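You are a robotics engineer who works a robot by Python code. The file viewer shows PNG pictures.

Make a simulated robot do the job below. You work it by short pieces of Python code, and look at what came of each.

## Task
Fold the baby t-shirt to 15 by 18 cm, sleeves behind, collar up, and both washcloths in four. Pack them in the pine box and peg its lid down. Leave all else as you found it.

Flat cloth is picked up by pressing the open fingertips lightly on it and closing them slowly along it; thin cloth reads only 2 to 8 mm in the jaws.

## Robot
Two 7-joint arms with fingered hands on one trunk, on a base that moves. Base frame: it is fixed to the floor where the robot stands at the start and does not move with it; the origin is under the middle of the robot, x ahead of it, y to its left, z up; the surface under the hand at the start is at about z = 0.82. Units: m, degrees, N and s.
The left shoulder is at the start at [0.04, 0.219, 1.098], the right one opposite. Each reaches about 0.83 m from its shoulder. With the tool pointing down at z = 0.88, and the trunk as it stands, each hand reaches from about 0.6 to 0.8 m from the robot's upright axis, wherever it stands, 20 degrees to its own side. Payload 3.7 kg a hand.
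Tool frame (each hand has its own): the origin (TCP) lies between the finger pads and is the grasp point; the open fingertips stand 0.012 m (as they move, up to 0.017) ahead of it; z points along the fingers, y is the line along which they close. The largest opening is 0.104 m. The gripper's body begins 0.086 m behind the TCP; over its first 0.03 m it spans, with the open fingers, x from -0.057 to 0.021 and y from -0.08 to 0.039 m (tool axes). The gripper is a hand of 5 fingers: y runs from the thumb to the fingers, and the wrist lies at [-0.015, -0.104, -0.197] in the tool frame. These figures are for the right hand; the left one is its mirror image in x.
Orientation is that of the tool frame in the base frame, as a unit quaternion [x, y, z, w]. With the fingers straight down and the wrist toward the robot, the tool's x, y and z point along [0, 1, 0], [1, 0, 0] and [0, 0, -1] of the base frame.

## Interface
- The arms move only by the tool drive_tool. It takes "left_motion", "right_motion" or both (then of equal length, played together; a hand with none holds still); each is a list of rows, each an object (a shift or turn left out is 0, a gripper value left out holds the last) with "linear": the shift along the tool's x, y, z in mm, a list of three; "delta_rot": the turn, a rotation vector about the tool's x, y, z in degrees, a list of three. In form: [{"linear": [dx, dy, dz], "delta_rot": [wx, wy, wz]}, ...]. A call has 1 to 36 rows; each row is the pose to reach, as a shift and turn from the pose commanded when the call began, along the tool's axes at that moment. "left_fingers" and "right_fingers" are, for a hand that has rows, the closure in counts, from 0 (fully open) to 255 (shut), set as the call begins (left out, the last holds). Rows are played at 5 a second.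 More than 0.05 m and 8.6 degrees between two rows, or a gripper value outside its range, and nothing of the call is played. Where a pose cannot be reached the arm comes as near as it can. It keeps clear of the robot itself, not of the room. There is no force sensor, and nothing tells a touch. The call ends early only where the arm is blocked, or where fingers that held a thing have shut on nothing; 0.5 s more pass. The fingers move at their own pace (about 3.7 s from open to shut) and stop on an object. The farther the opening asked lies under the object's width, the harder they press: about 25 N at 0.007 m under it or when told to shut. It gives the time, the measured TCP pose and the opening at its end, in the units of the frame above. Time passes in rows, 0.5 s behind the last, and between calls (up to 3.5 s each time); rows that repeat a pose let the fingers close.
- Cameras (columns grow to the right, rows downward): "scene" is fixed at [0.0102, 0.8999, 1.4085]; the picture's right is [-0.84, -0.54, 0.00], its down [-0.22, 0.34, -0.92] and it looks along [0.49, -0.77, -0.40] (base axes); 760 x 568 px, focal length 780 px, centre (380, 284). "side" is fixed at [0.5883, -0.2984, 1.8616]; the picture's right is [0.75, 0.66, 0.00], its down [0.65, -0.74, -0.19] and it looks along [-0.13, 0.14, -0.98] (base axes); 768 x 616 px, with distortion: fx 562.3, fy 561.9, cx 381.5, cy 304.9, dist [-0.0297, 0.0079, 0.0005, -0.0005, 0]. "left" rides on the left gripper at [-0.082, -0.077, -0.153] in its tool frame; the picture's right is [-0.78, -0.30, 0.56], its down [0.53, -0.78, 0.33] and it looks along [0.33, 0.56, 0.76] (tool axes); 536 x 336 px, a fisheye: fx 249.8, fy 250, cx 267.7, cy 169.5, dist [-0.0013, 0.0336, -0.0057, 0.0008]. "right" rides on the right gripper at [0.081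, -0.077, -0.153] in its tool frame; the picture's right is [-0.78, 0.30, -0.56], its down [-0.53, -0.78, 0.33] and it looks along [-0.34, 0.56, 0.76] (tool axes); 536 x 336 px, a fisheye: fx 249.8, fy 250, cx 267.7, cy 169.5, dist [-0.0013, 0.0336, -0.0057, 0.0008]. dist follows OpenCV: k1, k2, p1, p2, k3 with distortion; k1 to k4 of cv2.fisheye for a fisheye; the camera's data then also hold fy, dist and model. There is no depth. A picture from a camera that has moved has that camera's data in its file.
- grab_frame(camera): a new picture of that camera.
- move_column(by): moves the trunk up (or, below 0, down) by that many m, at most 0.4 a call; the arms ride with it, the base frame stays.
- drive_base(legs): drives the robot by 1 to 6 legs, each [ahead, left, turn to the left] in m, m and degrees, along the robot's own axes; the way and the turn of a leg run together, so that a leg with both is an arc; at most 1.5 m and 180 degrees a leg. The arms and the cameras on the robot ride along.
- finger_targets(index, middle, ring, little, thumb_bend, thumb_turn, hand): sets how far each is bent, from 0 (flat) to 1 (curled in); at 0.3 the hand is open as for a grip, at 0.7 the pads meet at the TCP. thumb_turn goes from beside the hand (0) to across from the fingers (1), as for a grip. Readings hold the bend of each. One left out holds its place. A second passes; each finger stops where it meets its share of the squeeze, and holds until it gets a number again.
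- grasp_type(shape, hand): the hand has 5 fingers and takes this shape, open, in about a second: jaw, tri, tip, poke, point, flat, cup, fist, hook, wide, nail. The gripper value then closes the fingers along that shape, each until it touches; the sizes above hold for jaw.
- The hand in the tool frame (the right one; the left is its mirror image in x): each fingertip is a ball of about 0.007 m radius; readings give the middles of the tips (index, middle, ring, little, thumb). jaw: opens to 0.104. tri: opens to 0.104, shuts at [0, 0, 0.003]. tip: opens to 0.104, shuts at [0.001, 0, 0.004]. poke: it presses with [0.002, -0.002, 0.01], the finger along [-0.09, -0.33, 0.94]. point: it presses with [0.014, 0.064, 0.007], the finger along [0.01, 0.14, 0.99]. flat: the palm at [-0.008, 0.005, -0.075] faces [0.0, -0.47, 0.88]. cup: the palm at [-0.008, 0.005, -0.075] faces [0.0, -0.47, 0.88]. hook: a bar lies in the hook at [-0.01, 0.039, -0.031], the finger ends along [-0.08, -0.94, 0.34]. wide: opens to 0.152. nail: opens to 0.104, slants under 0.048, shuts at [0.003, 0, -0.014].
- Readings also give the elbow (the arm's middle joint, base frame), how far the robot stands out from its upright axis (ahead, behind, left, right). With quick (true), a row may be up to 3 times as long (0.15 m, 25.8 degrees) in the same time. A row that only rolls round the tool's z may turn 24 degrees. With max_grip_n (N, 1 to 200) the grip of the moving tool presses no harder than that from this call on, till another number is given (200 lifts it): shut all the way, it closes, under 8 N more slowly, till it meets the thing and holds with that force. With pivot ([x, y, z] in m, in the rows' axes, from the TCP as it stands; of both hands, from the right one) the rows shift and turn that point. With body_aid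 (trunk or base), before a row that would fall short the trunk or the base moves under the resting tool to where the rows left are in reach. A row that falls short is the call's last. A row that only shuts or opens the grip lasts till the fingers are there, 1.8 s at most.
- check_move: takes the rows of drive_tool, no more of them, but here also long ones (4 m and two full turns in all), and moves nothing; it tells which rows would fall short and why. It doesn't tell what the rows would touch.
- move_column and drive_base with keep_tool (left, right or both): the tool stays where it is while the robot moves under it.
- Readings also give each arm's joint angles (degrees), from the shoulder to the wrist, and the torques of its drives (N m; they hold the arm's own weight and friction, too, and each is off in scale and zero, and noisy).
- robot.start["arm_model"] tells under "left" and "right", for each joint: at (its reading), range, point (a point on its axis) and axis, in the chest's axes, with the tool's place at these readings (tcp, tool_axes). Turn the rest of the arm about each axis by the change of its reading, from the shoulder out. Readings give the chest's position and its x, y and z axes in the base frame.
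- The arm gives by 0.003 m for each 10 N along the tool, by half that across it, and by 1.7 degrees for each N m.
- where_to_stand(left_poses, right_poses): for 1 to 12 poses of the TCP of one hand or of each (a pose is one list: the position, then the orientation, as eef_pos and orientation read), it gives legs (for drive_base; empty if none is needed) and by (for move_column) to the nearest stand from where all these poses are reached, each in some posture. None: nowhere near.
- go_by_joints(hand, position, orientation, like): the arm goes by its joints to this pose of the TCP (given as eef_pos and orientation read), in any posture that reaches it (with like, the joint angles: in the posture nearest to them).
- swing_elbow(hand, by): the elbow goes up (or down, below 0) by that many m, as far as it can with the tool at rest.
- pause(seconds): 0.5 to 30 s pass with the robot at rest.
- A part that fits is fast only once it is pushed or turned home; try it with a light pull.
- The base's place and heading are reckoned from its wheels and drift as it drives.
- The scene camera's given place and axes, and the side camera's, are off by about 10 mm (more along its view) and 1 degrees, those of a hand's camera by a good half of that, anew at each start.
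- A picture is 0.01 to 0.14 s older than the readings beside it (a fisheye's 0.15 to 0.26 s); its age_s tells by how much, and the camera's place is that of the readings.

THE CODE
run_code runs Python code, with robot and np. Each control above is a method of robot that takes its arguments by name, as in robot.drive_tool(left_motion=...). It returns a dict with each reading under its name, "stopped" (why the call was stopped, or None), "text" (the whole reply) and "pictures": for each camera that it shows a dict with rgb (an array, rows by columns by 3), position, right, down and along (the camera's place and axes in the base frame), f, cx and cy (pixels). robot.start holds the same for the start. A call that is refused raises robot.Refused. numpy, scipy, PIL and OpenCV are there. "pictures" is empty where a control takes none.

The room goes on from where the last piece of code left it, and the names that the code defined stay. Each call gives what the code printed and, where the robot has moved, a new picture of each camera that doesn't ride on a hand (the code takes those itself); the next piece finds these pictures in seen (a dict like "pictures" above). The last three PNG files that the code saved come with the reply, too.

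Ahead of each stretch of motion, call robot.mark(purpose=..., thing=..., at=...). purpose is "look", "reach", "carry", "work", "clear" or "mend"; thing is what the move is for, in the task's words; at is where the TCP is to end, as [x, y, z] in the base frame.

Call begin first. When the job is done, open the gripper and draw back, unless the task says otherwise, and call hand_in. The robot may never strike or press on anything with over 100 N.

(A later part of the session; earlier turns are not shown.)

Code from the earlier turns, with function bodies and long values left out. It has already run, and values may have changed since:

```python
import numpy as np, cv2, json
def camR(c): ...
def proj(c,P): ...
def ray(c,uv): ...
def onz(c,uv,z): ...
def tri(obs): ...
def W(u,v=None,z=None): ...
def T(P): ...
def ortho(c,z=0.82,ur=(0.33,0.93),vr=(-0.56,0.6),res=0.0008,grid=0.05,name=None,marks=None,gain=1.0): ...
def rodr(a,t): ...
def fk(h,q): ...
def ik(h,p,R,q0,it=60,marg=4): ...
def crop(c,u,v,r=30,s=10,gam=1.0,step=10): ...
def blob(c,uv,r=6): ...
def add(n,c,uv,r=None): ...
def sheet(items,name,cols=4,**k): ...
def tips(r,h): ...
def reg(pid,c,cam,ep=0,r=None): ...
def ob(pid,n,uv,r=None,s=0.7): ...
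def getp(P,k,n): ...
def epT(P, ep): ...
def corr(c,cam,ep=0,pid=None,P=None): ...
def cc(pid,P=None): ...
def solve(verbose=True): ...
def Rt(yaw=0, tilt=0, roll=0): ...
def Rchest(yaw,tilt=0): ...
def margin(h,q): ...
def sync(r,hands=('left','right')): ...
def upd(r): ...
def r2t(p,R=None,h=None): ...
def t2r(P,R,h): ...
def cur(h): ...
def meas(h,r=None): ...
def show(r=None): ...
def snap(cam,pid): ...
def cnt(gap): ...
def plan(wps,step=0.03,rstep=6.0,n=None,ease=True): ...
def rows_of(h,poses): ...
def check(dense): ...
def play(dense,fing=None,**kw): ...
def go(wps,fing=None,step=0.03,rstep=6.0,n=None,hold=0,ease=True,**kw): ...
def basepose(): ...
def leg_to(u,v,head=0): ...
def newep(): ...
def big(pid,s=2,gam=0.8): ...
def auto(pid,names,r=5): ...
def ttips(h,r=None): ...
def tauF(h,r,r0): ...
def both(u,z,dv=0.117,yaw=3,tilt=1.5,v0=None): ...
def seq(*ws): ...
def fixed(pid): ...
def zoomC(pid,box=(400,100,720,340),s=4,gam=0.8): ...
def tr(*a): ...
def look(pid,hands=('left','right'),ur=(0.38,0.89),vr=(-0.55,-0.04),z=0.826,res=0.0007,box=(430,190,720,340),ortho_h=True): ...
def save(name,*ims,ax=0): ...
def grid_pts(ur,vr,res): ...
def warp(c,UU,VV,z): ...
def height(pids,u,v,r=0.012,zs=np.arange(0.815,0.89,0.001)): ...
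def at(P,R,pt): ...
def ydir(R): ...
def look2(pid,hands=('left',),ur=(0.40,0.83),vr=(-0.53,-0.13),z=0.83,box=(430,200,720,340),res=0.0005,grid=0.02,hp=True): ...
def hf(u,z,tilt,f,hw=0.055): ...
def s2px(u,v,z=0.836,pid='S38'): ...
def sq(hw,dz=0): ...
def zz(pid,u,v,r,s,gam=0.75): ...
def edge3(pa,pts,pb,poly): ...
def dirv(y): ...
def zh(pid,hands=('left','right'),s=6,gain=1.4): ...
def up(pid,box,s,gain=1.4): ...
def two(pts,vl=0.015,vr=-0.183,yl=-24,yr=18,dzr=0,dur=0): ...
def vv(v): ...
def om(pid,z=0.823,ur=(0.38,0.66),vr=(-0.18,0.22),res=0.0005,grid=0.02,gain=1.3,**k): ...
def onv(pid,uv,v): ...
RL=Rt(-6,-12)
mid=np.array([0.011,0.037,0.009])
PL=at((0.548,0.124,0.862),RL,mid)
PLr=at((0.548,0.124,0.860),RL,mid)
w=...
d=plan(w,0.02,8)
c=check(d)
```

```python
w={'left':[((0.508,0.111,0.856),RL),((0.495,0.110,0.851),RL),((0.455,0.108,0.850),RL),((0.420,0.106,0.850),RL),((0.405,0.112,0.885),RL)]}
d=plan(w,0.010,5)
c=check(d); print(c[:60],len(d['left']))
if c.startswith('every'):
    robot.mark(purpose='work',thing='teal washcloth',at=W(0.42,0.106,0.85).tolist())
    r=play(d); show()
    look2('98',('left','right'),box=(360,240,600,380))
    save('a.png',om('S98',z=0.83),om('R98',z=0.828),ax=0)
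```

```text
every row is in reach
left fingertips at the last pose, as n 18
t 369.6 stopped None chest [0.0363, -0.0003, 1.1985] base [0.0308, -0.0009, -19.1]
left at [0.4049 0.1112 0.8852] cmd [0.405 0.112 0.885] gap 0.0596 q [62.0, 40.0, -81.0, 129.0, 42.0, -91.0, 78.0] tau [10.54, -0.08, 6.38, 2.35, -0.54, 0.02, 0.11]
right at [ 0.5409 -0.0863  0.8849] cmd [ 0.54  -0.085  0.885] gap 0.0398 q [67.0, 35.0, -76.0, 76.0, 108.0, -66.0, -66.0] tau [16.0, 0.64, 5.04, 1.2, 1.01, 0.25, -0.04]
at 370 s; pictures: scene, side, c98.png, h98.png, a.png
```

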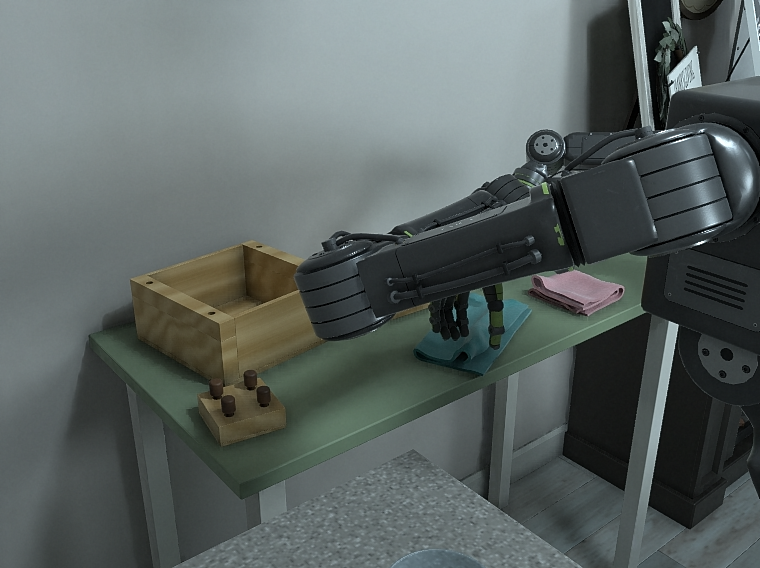

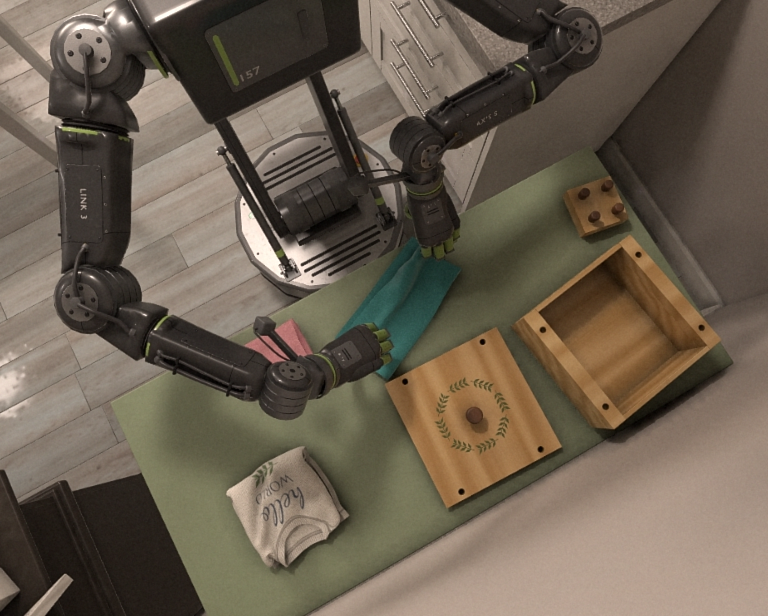

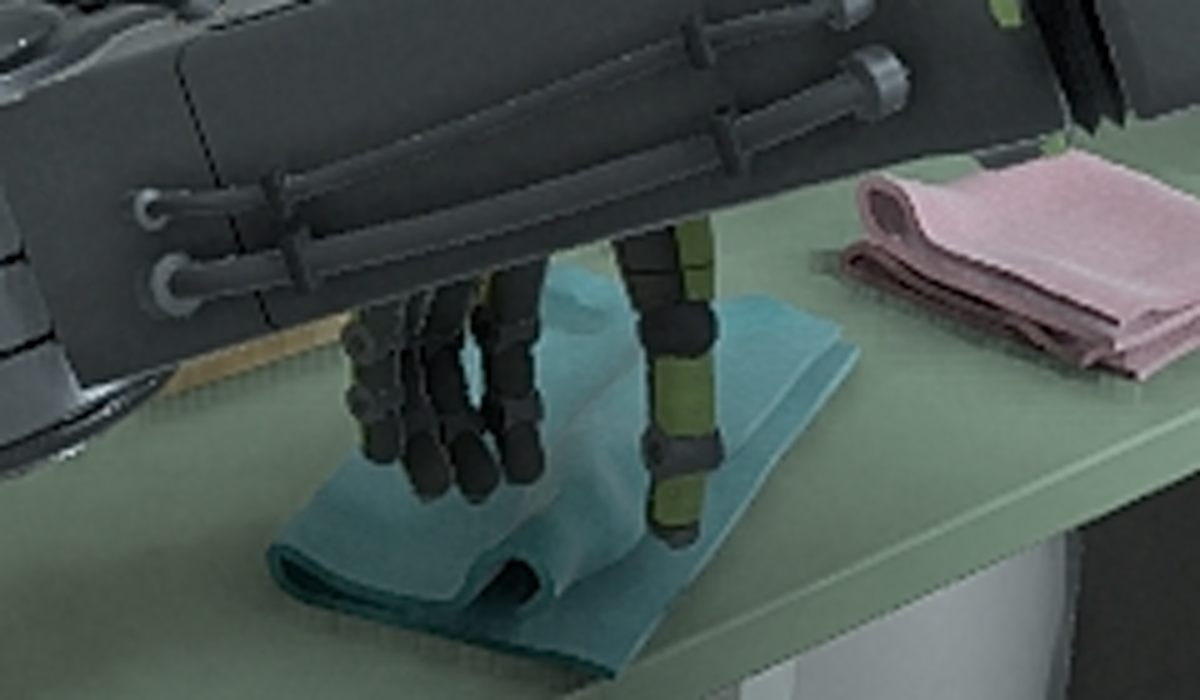

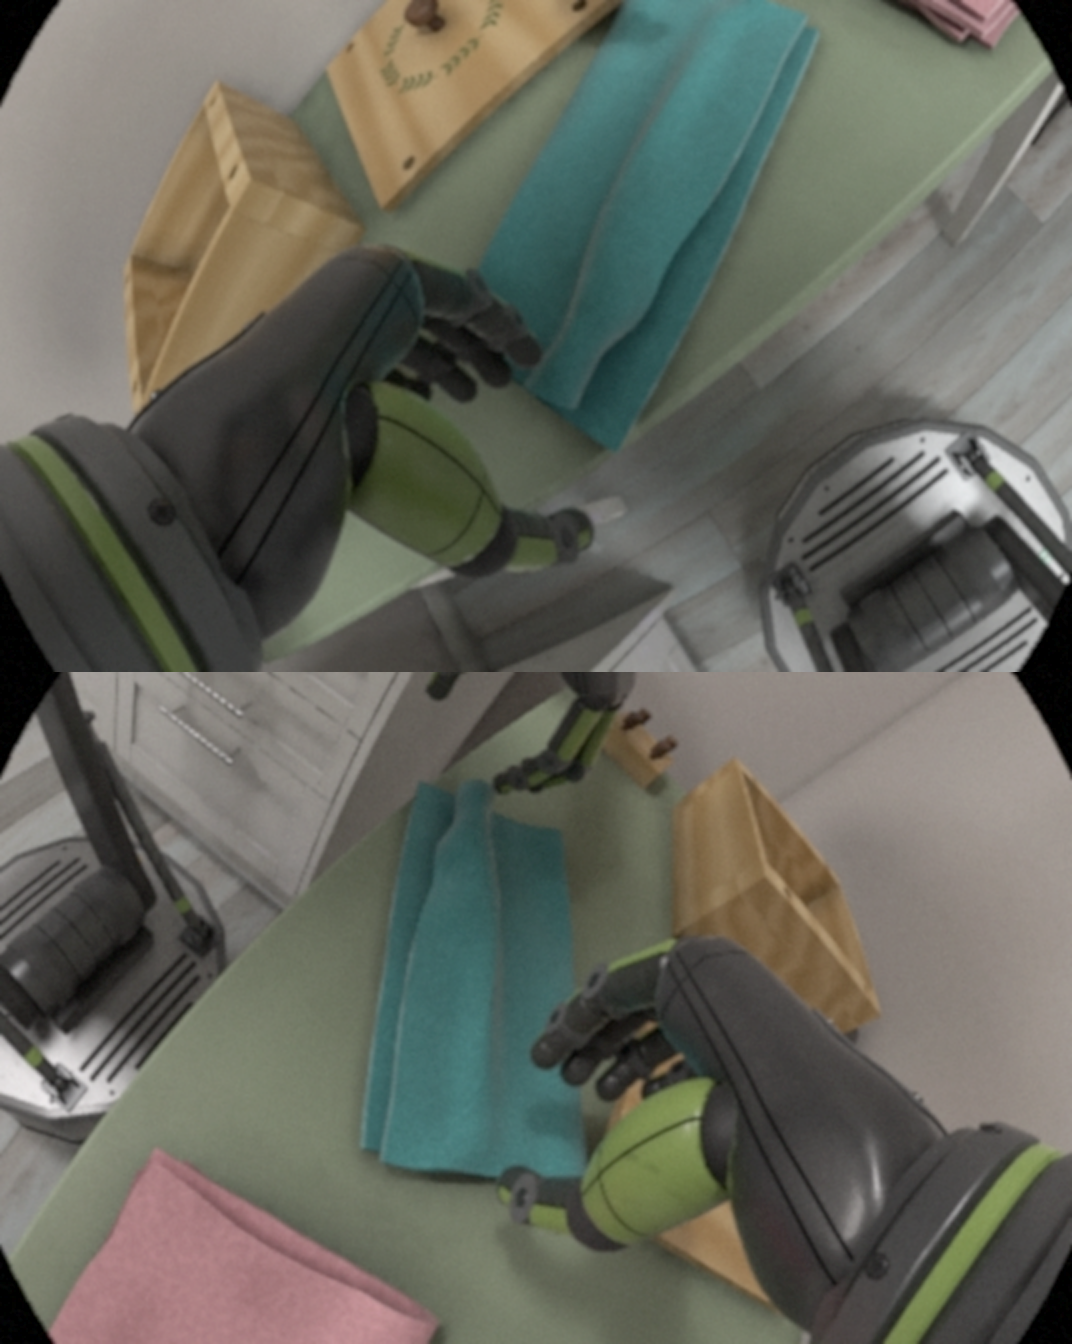

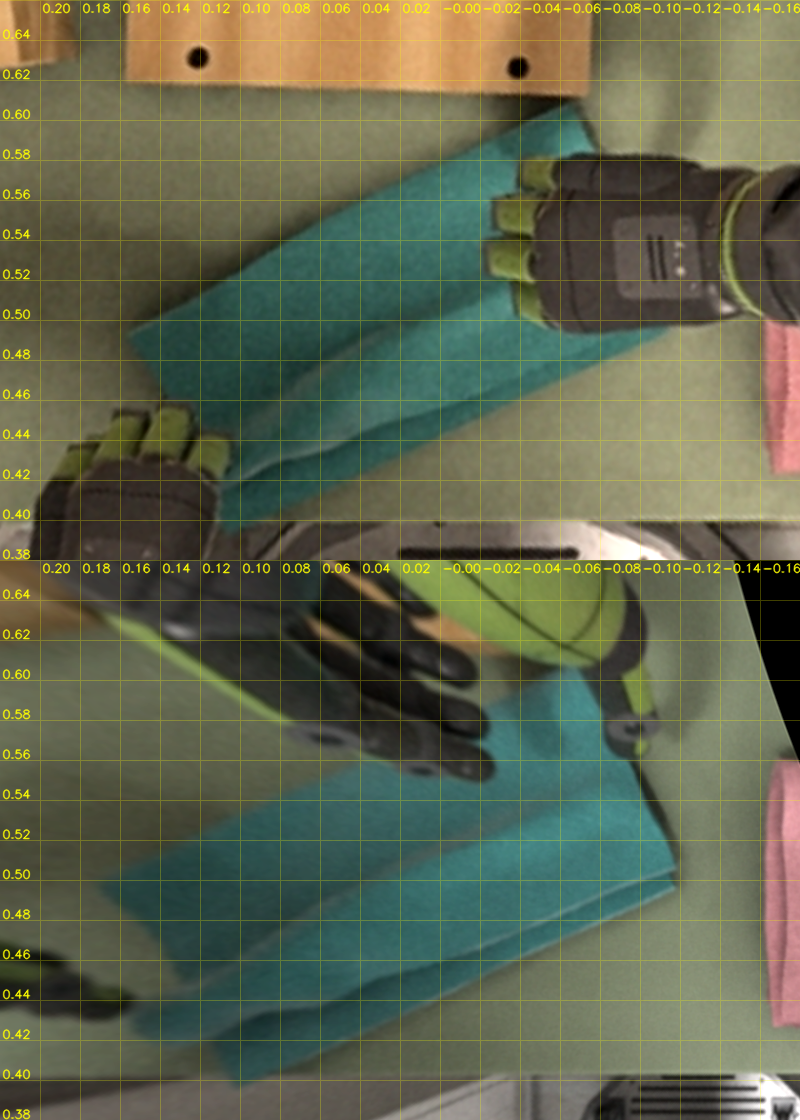

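```python
save('a.png',up('C98',(405,300,525,385),9))
save('b.png',up('L98',(230,100,370,240),6),up('R98',(190,40,300,180),6),ax=1)
save('c.png',up('S98',(370,225,470,310),10,1.4))
```

```text
at 370 s; pictures: a.png, b.png, c.png
```

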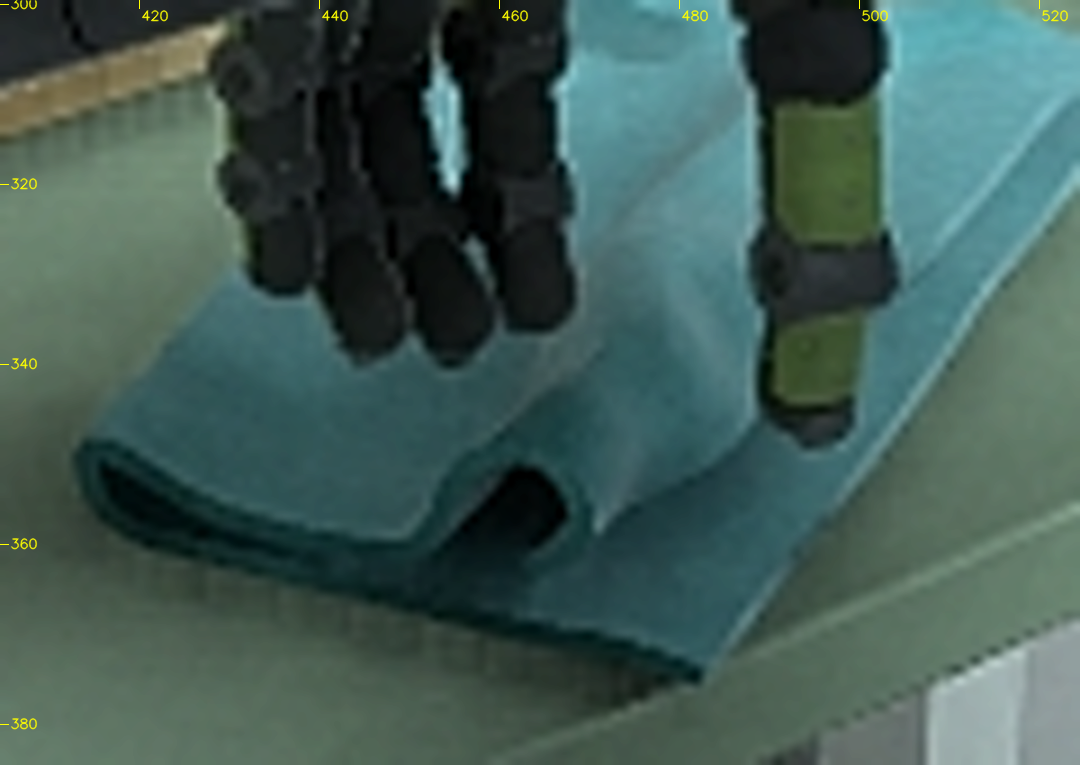

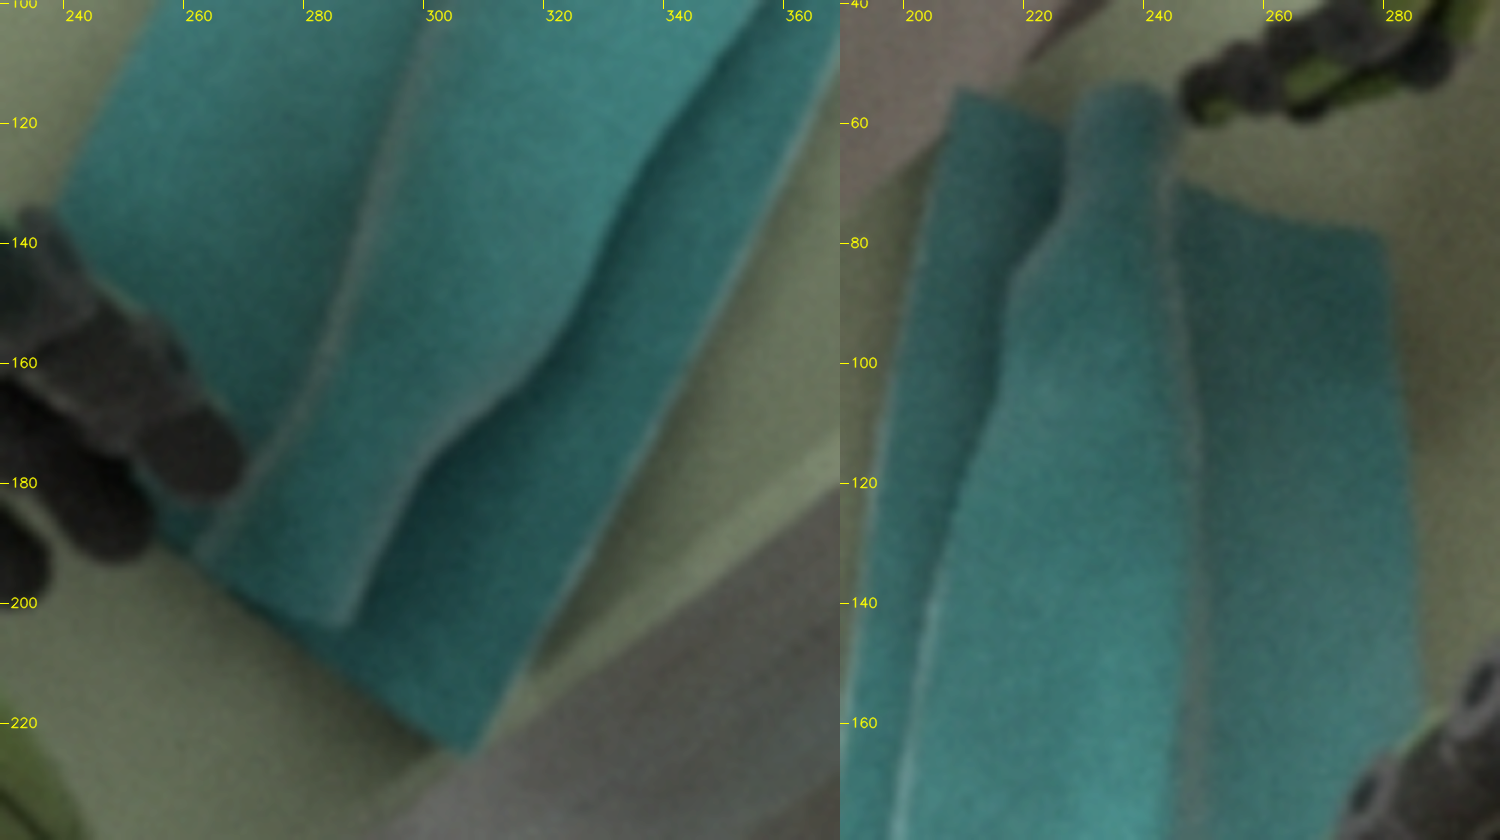

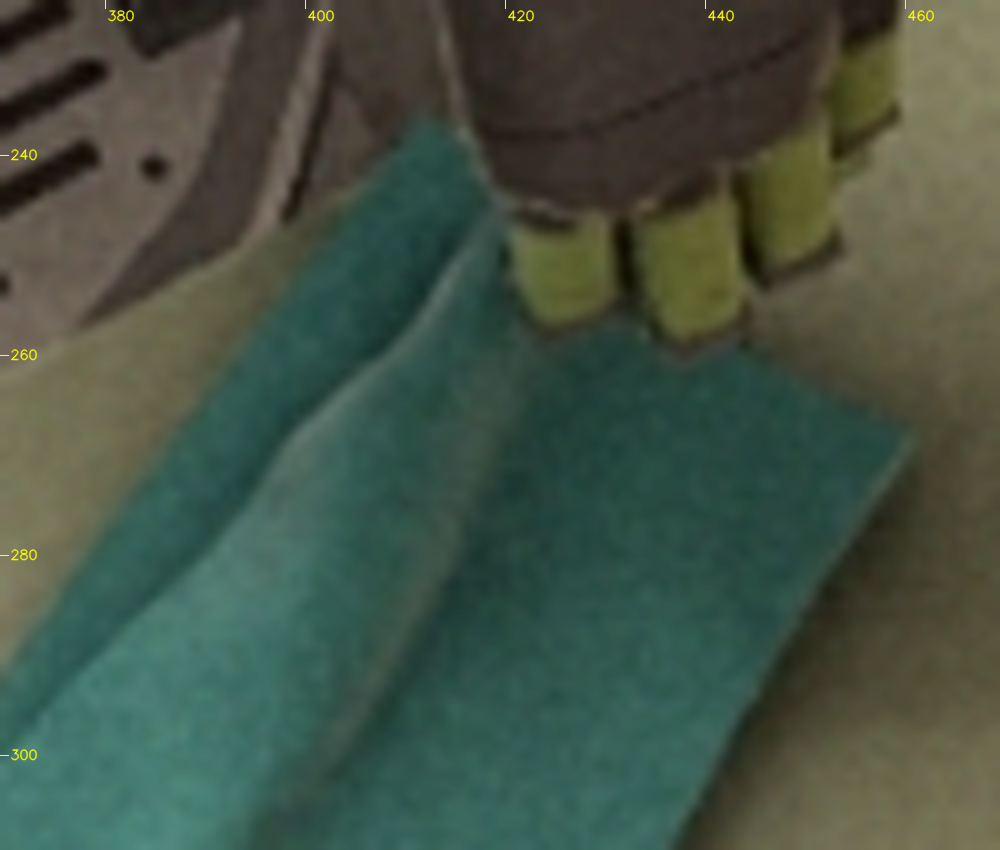

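```python
tr(('L98',(320,158)),('R98',(218,86)),('S98',(398,269)))
print('roll top end'); tr(('L98',(275,199)),('R98',(236,53)),('C98',(463,349)))
print('near-left corner'); tr(('L98',(308,225)),('R98',(209,54)),('C98',(483,375)),('S98',(412,235.5)))
print('far-left corner'); tr(('R98',(280,79)),('C98',(413,351)),('S98',(461,268)))
print('near-right'); tr(('L98',(409.5,17)),('R98',(181,237)),('C98',(531.5,309.5)))
for z in (0.835,0.845,0.855):
    print(z,[np.round(T(onz(cc('L98'),p,z))[:2],3).tolist() for p in [(263,190),(281,165),(290,135),(300,105)]],[np.round(T(onz(cc('R98'),p,z))[:2],3).tolist() for p in [(244,70),(246,90),(249,115),(249,160)]])
save('a.png',om('L98',z=0.845,ur=(0.38,0.58),vr=(-0.06,0.18),res=0.0004,grid=0.02),om('S98',z=0.845,ur=(0.38,0.58),vr=(-0.06,0.18),res=0.0004,grid=0.02),ax=1)
save('b.png',om('R98',z=0.845,ur=(0.38,0.58),vr=(-0.06,0.18),res=0.0004,grid=0.02),om('C98',z=0.845,ur=(0.38,0.58),vr=(-0.06,0.18),res=0.0004,grid=0.02),ax=1)
```

```text
[0.4366 0.0568 0.8305] [[2.7, -3.6], [-0.9, 0.2], [2.1, -1.4]]
roll top end
[0.4259 0.1129 0.8508] [[-1.4, -0.8], [1.6, -0.0], [2.0, 1.4]]
near-left corner
[0.3924 0.1082 0.8232] [[0.3, 0.6], [-1.0, -0.7], [-0.6, -0.4], [0.3, 0.8]]
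far-left corner
[0.4946 0.1554 0.8364] [[-1.2, -0.4], [-0.3, -0.7], [0.3, 0.5]]
near-right
[ 0.4956 -0.1155  0.8234] [[-0.6, -1.8], [-1.7, -0.9], [-0.5, 0.6]]
0.835 [[0.446, 0.124], [0.454, 0.095], [0.472, 0.07], [0.491, 0.044]] [[0.447, 0.114], [0.467, 0.082], [0.489, 0.047], [0.516, -0.009]]
0.845 [[0.441, 0.12], [0.449, 0.092], [0.467, 0.068], [0.484, 0.043]] [[0.448, 0.099], [0.467, 0.068], [0.488, 0.036], [0.513, -0.017]]
0.855 [[0.437, 0.116], [0.444, 0.089], [0.461, 0.067], [0.478, 0.043]] [[0.449, 0.085], [0.467, 0.055], [0.486, 0.025], [0.511, -0.026]]
at 370 s; pictures: a.png, b.png
```

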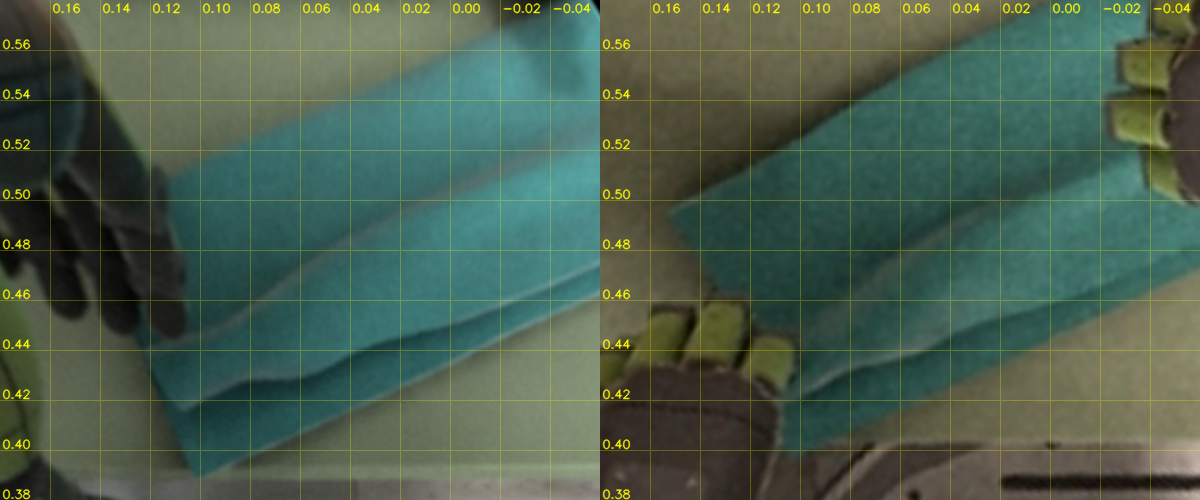

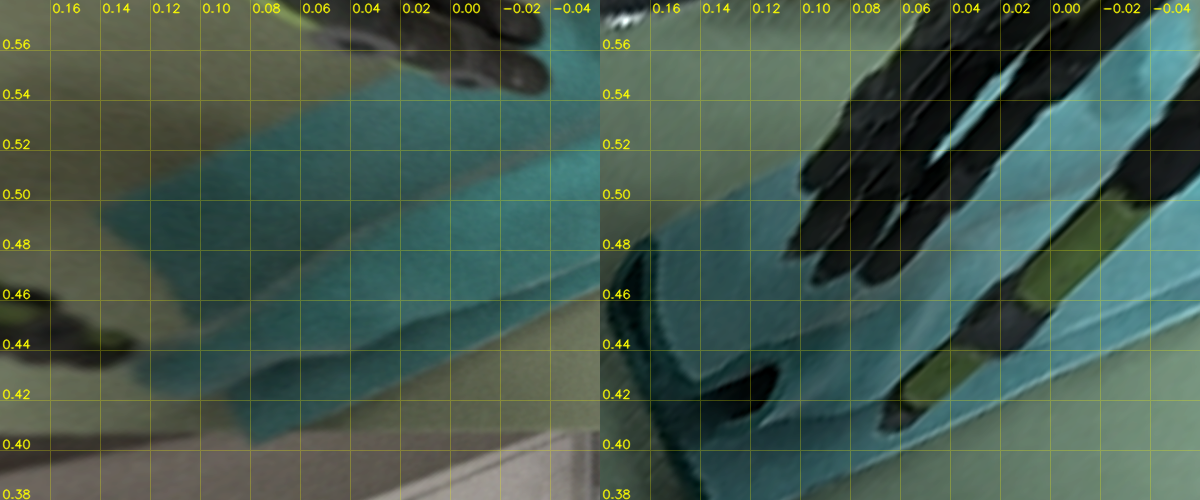

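```python
RR=Rt(28,3)
w={'left':[((0.405,0.19,0.925),Rt(-30,-4)),((0.41,0.27,0.94),Rt(-55,2)),((0.41,0.29,0.94),Rt(-62,4))],
   'right':[((0.515,-0.045,0.90),Rt(70,4)),((0.475,0.03,0.895),Rt(40,3)),((0.458,0.064,0.868),RR)]}
d=plan(w,0.022,7)
c=check(d); print(c[:100],len(d['left']))
if c.startswith('every'):
    robot.mark(purpose='mend',thing='teal washcloth',at=W(0.458,0.064,0.868).tolist())
    r=play(d,{'left':cnt(0.041)}); show()
    print(ttips('right'))
    look2('99',('left','right'),box=(380,250,620,390))
```

```text
every row is in reach
left fingertips at the last pose, as now bent (base frame): [[0.478, 0.104, 0. 13
t 373.3 stopped None chest [0.0359, 0.0021, 1.1982] base [0.0308, -0.0009, -19.1]
left at [0.41   0.2895 0.9404] cmd [0.41 0.29 0.94] gap 0.0421 q [63.0, 85.0, -75.0, 120.0, 107.0, -46.0, -39.0] tau [6.5, 3.26, 7.19, 0.77, 0.29, 0.61, 0.17]
right at [0.4594 0.0628 0.8673] cmd [0.458 0.064 0.868] gap 0.0398 q [60.0, 20.0, -86.0, 111.0, 26.0, -75.0, 64.0] tau [12.84, -0.95, 4.6, 2.17, -0.57, 0.36, -0.1]
[[0.4809 0.0805 0.8648]
 [0.4901 0.0659 0.8644]
 [0.4969 0.0508 0.8683]
 [0.5055 0.0395 0.8803]
 [0.4353 0.05   0.8628]]
at 373 s; pictures: scene, side, c99.png, h99.png
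```

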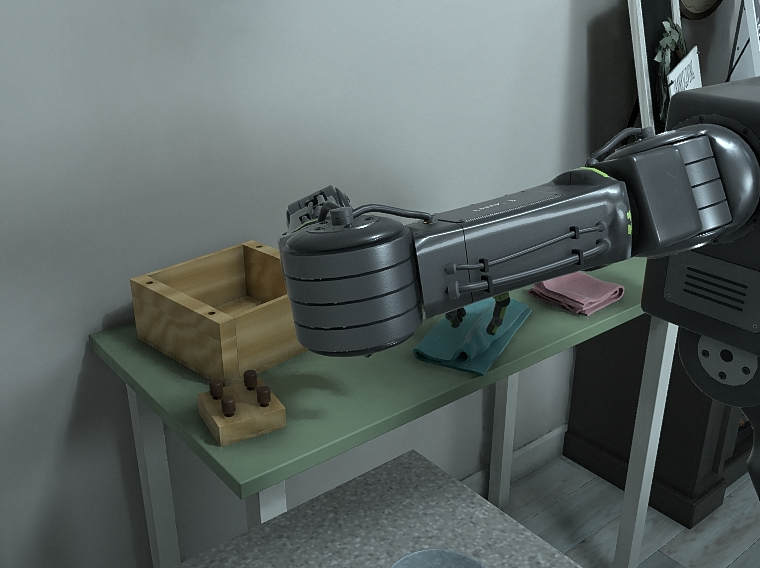

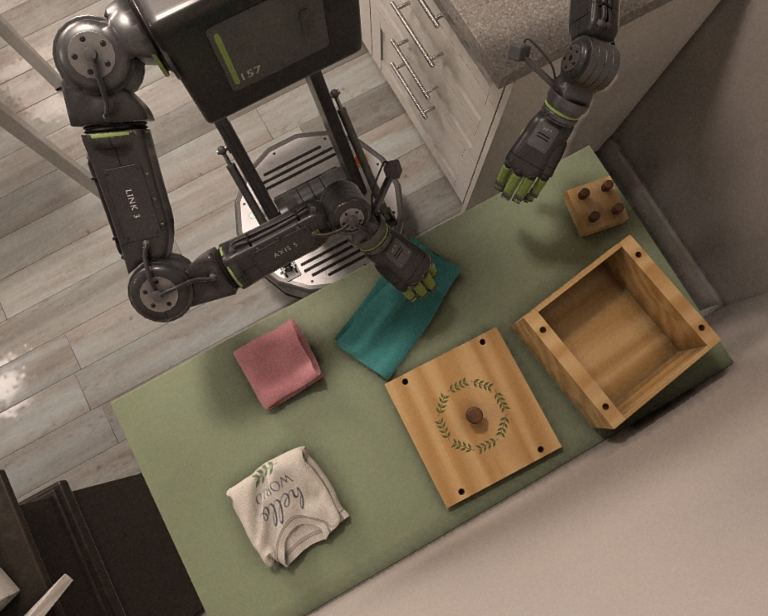

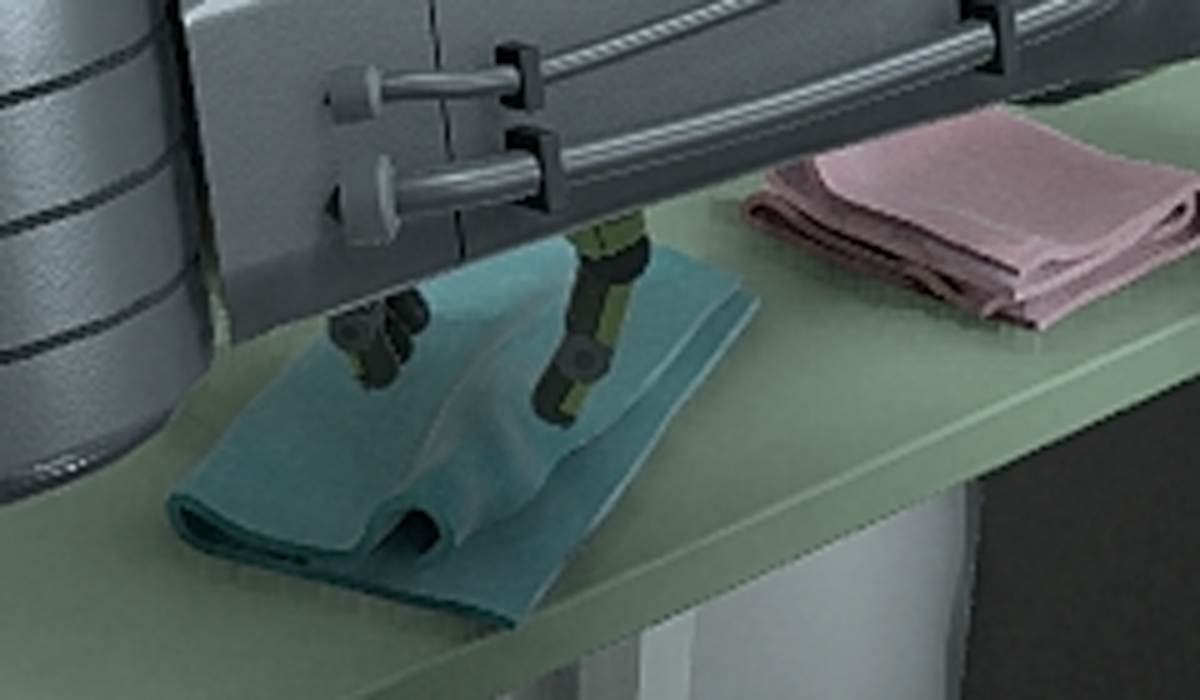

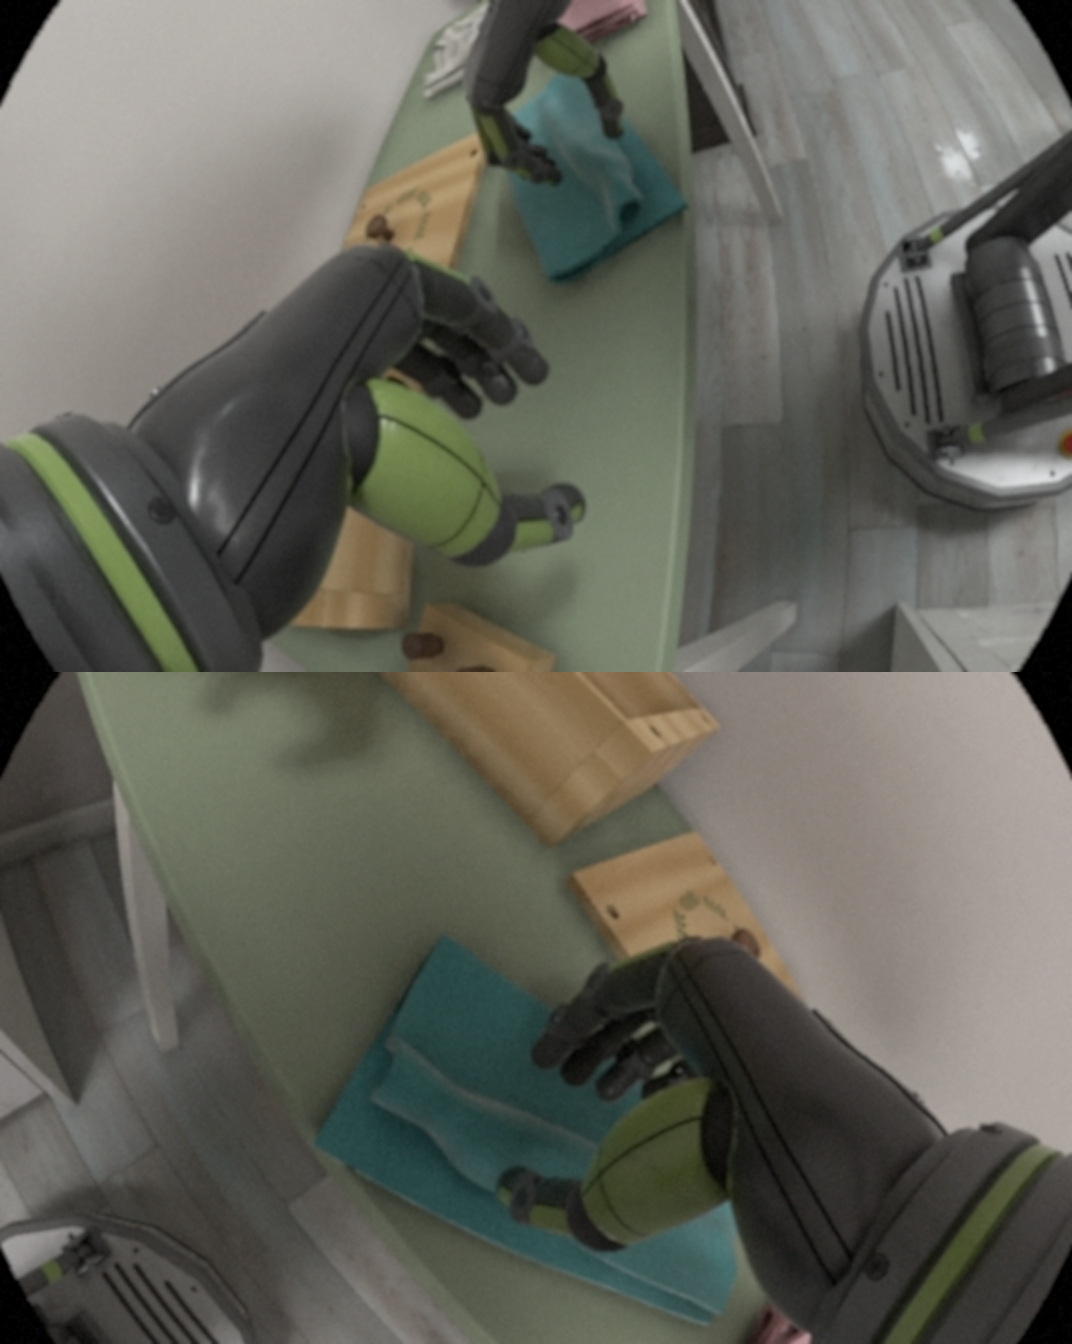

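```python
P0=np.array([0.457,0.064,0.8405]); dv=np.array([np.cos(np.radians(28)),np.sin(np.radians(28)),0])
robot.mark(purpose='mend',thing='teal washcloth',at=W(*P0).tolist())
r=play(plan({'right':[(P0,RR)]},0.012,5))
r=play({'right':[(P0,RR)]*9},{'right':255}); print(ttips('right'))
r=play(plan({'right':[(P0+dv*0.004+[0,0,0.02],Rt(28,0)),(P0+dv*0.014+[0,0,0.043],Rt(28,-6))]},0.012,5)); show()
look2('100',('left','right'),box=(380,250,620,390))
```

```text
[[0.461  0.0734 0.8349]
 [0.4699 0.0559 0.8361]
 [0.4718 0.0377 0.8397]
 [0.4796 0.0272 0.8527]
 [0.4524 0.0599 0.8362]]
t 380.3 stopped None chest [0.0362, 0.0022, 1.1975] base [0.0308, -0.0009, -19.1]
left at [0.41   0.2895 0.9404] cmd [0.41 0.29 0.94] gap 0.0421 q [63.0, 86.0, -75.0, 120.0, 107.0, -46.0, -39.0] tau [6.29, 3.93, 7.39, 0.78, 0.33, 0.6, 0.12]
right at [0.4703 0.0694 0.8832] cmd [0.4694 0.0706 0.8835] gap 0.0 q [65.0, 15.0, -83.0, 103.0, 40.0, -79.0, 58.0] tau [14.79, -1.47, 5.1, 1.63, -0.26, 0.17, -0.07]
at 380 s; pictures: scene, side, c100.png, h100.png
```

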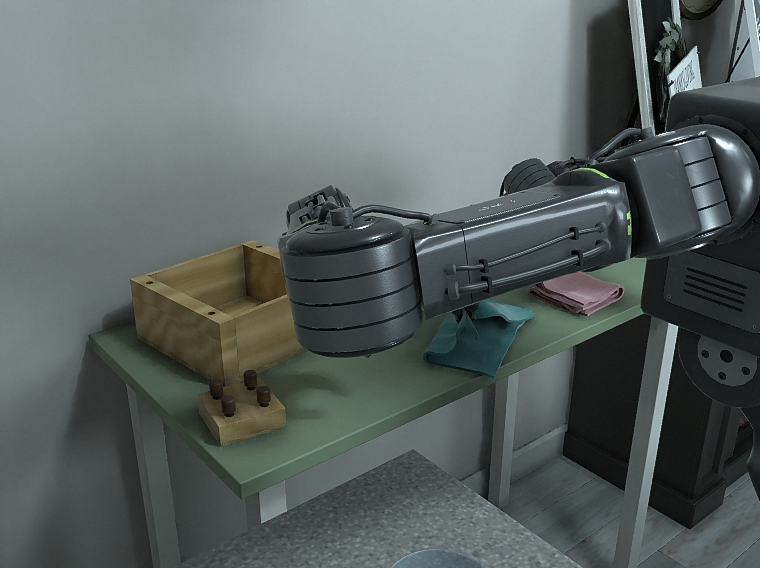

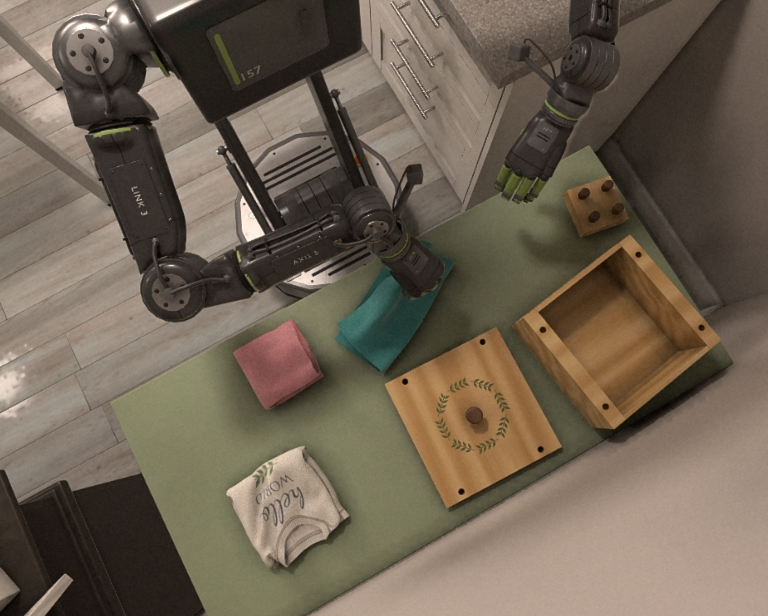

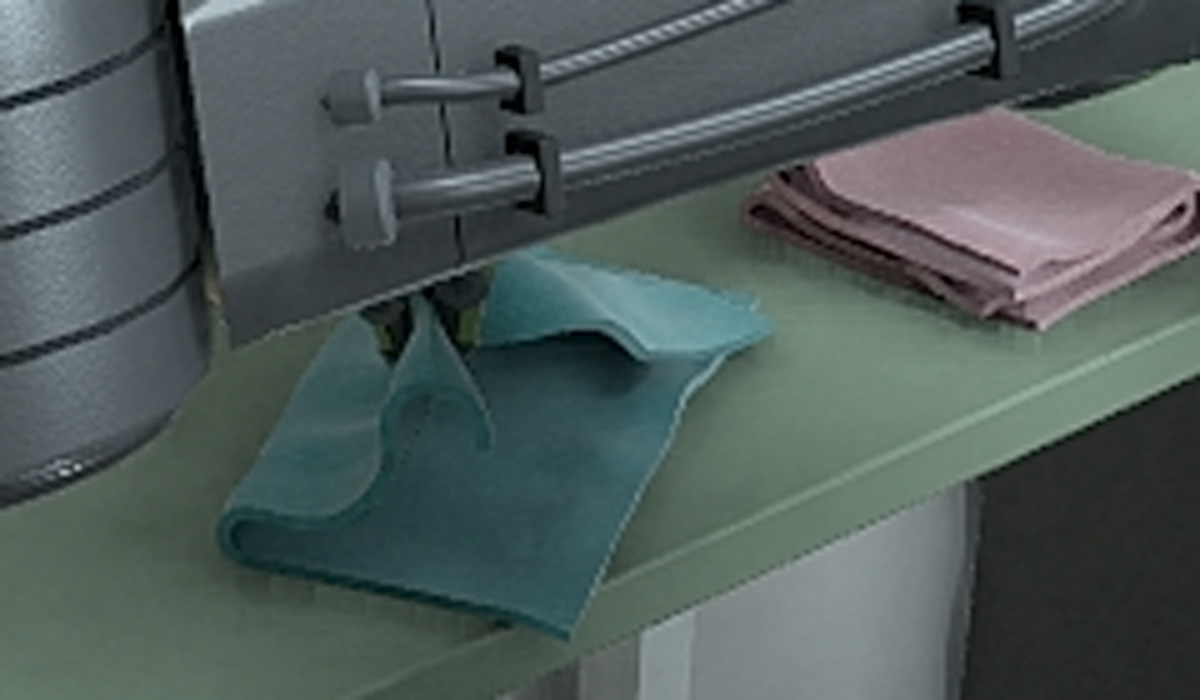

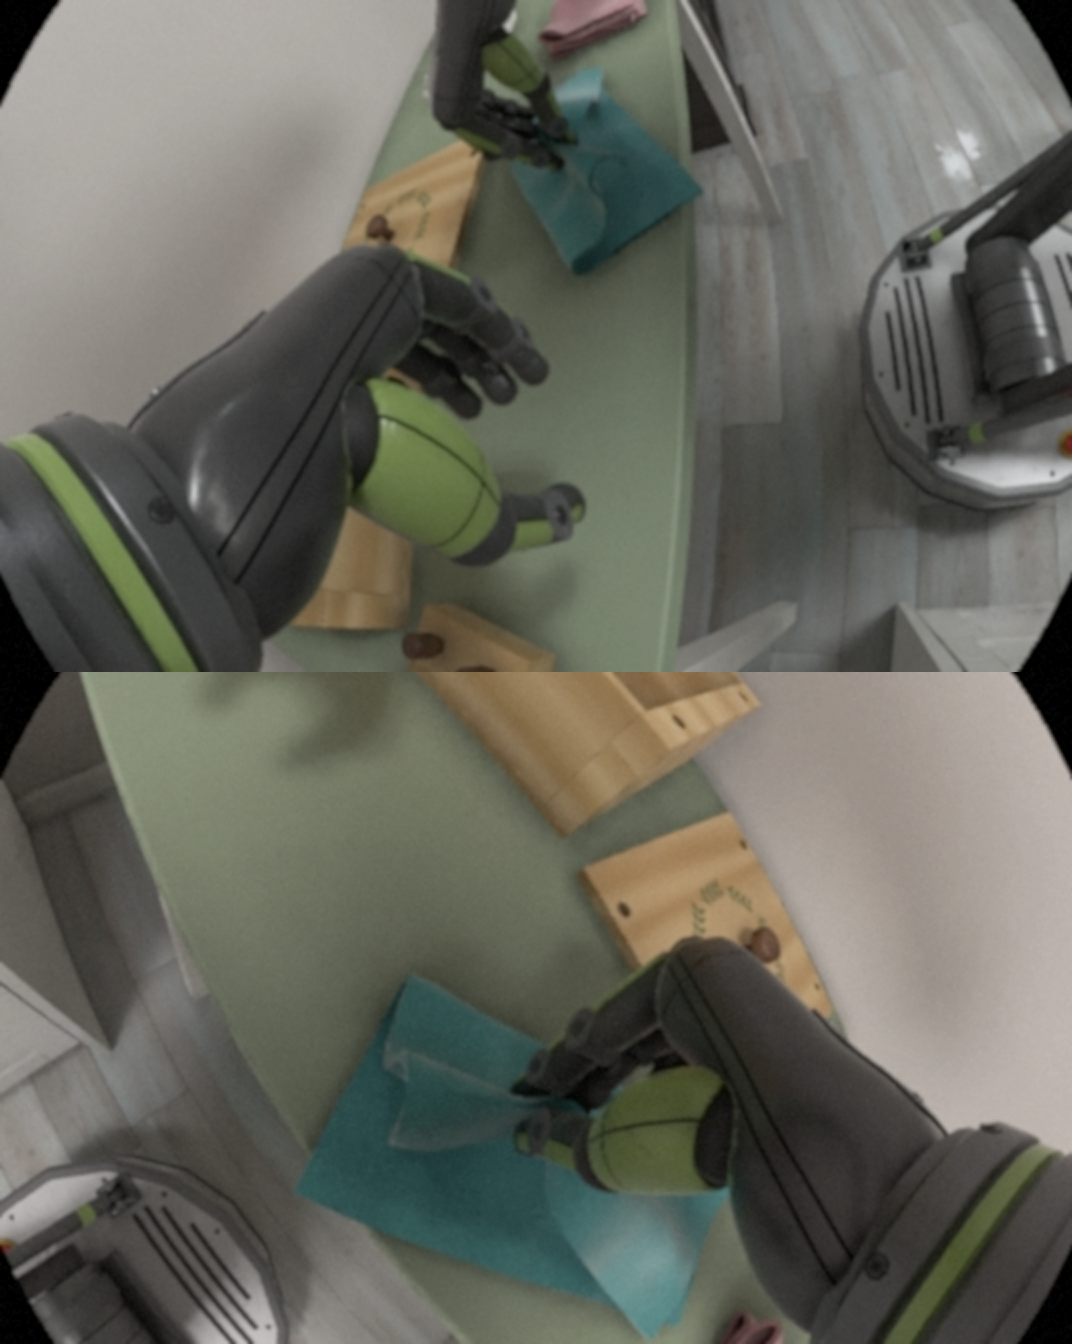

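```python
P1=P0+dv*0.010+[0,0,0.052]; R1=Rt(28,-20)
d=plan({'right':[(P1,R1)]},0.012,5)
c=check(d); print(c[:100])
if c.startswith('every'):
    robot.mark(purpose='mend',thing='teal washcloth',at=W(*P1).tolist())
    rows=d['right']+[(P1,R1)]*(13-len(d['right']))
    r=play({'right':rows},{'right':cnt(0.04)}); show()
    look2('101',('left','right'),box=(380,250,620,390))
```

```text
every row is in reach
right fingertips at the last pose, as now bent (base frame): [[0.464, -0.078, 
t 383.1 stopped None chest [0.0364, 0.0023, 1.1975] base [0.0308, -0.0009, -19.1]
left at [0.41   0.2895 0.9404] cmd [0.41 0.29 0.94] gap 0.0421 q [63.0, 86.0, -75.0, 120.0, 107.0, -46.0, -39.0] tau [6.15, 3.69, 7.33, 0.58, 0.33, 0.59, 0.14]
right at [0.4665 0.068  0.8919] cmd [0.4658 0.0687 0.8925] gap 0.0409 q [68.0, 10.0, -80.0, 92.0, 56.0, -86.0, 51.0] tau [15.34, -1.71, 4.83, 1.31, -0.05, 0.13, -0.03]
at 383 s; pictures: scene, side, c101.png, h101.png
```

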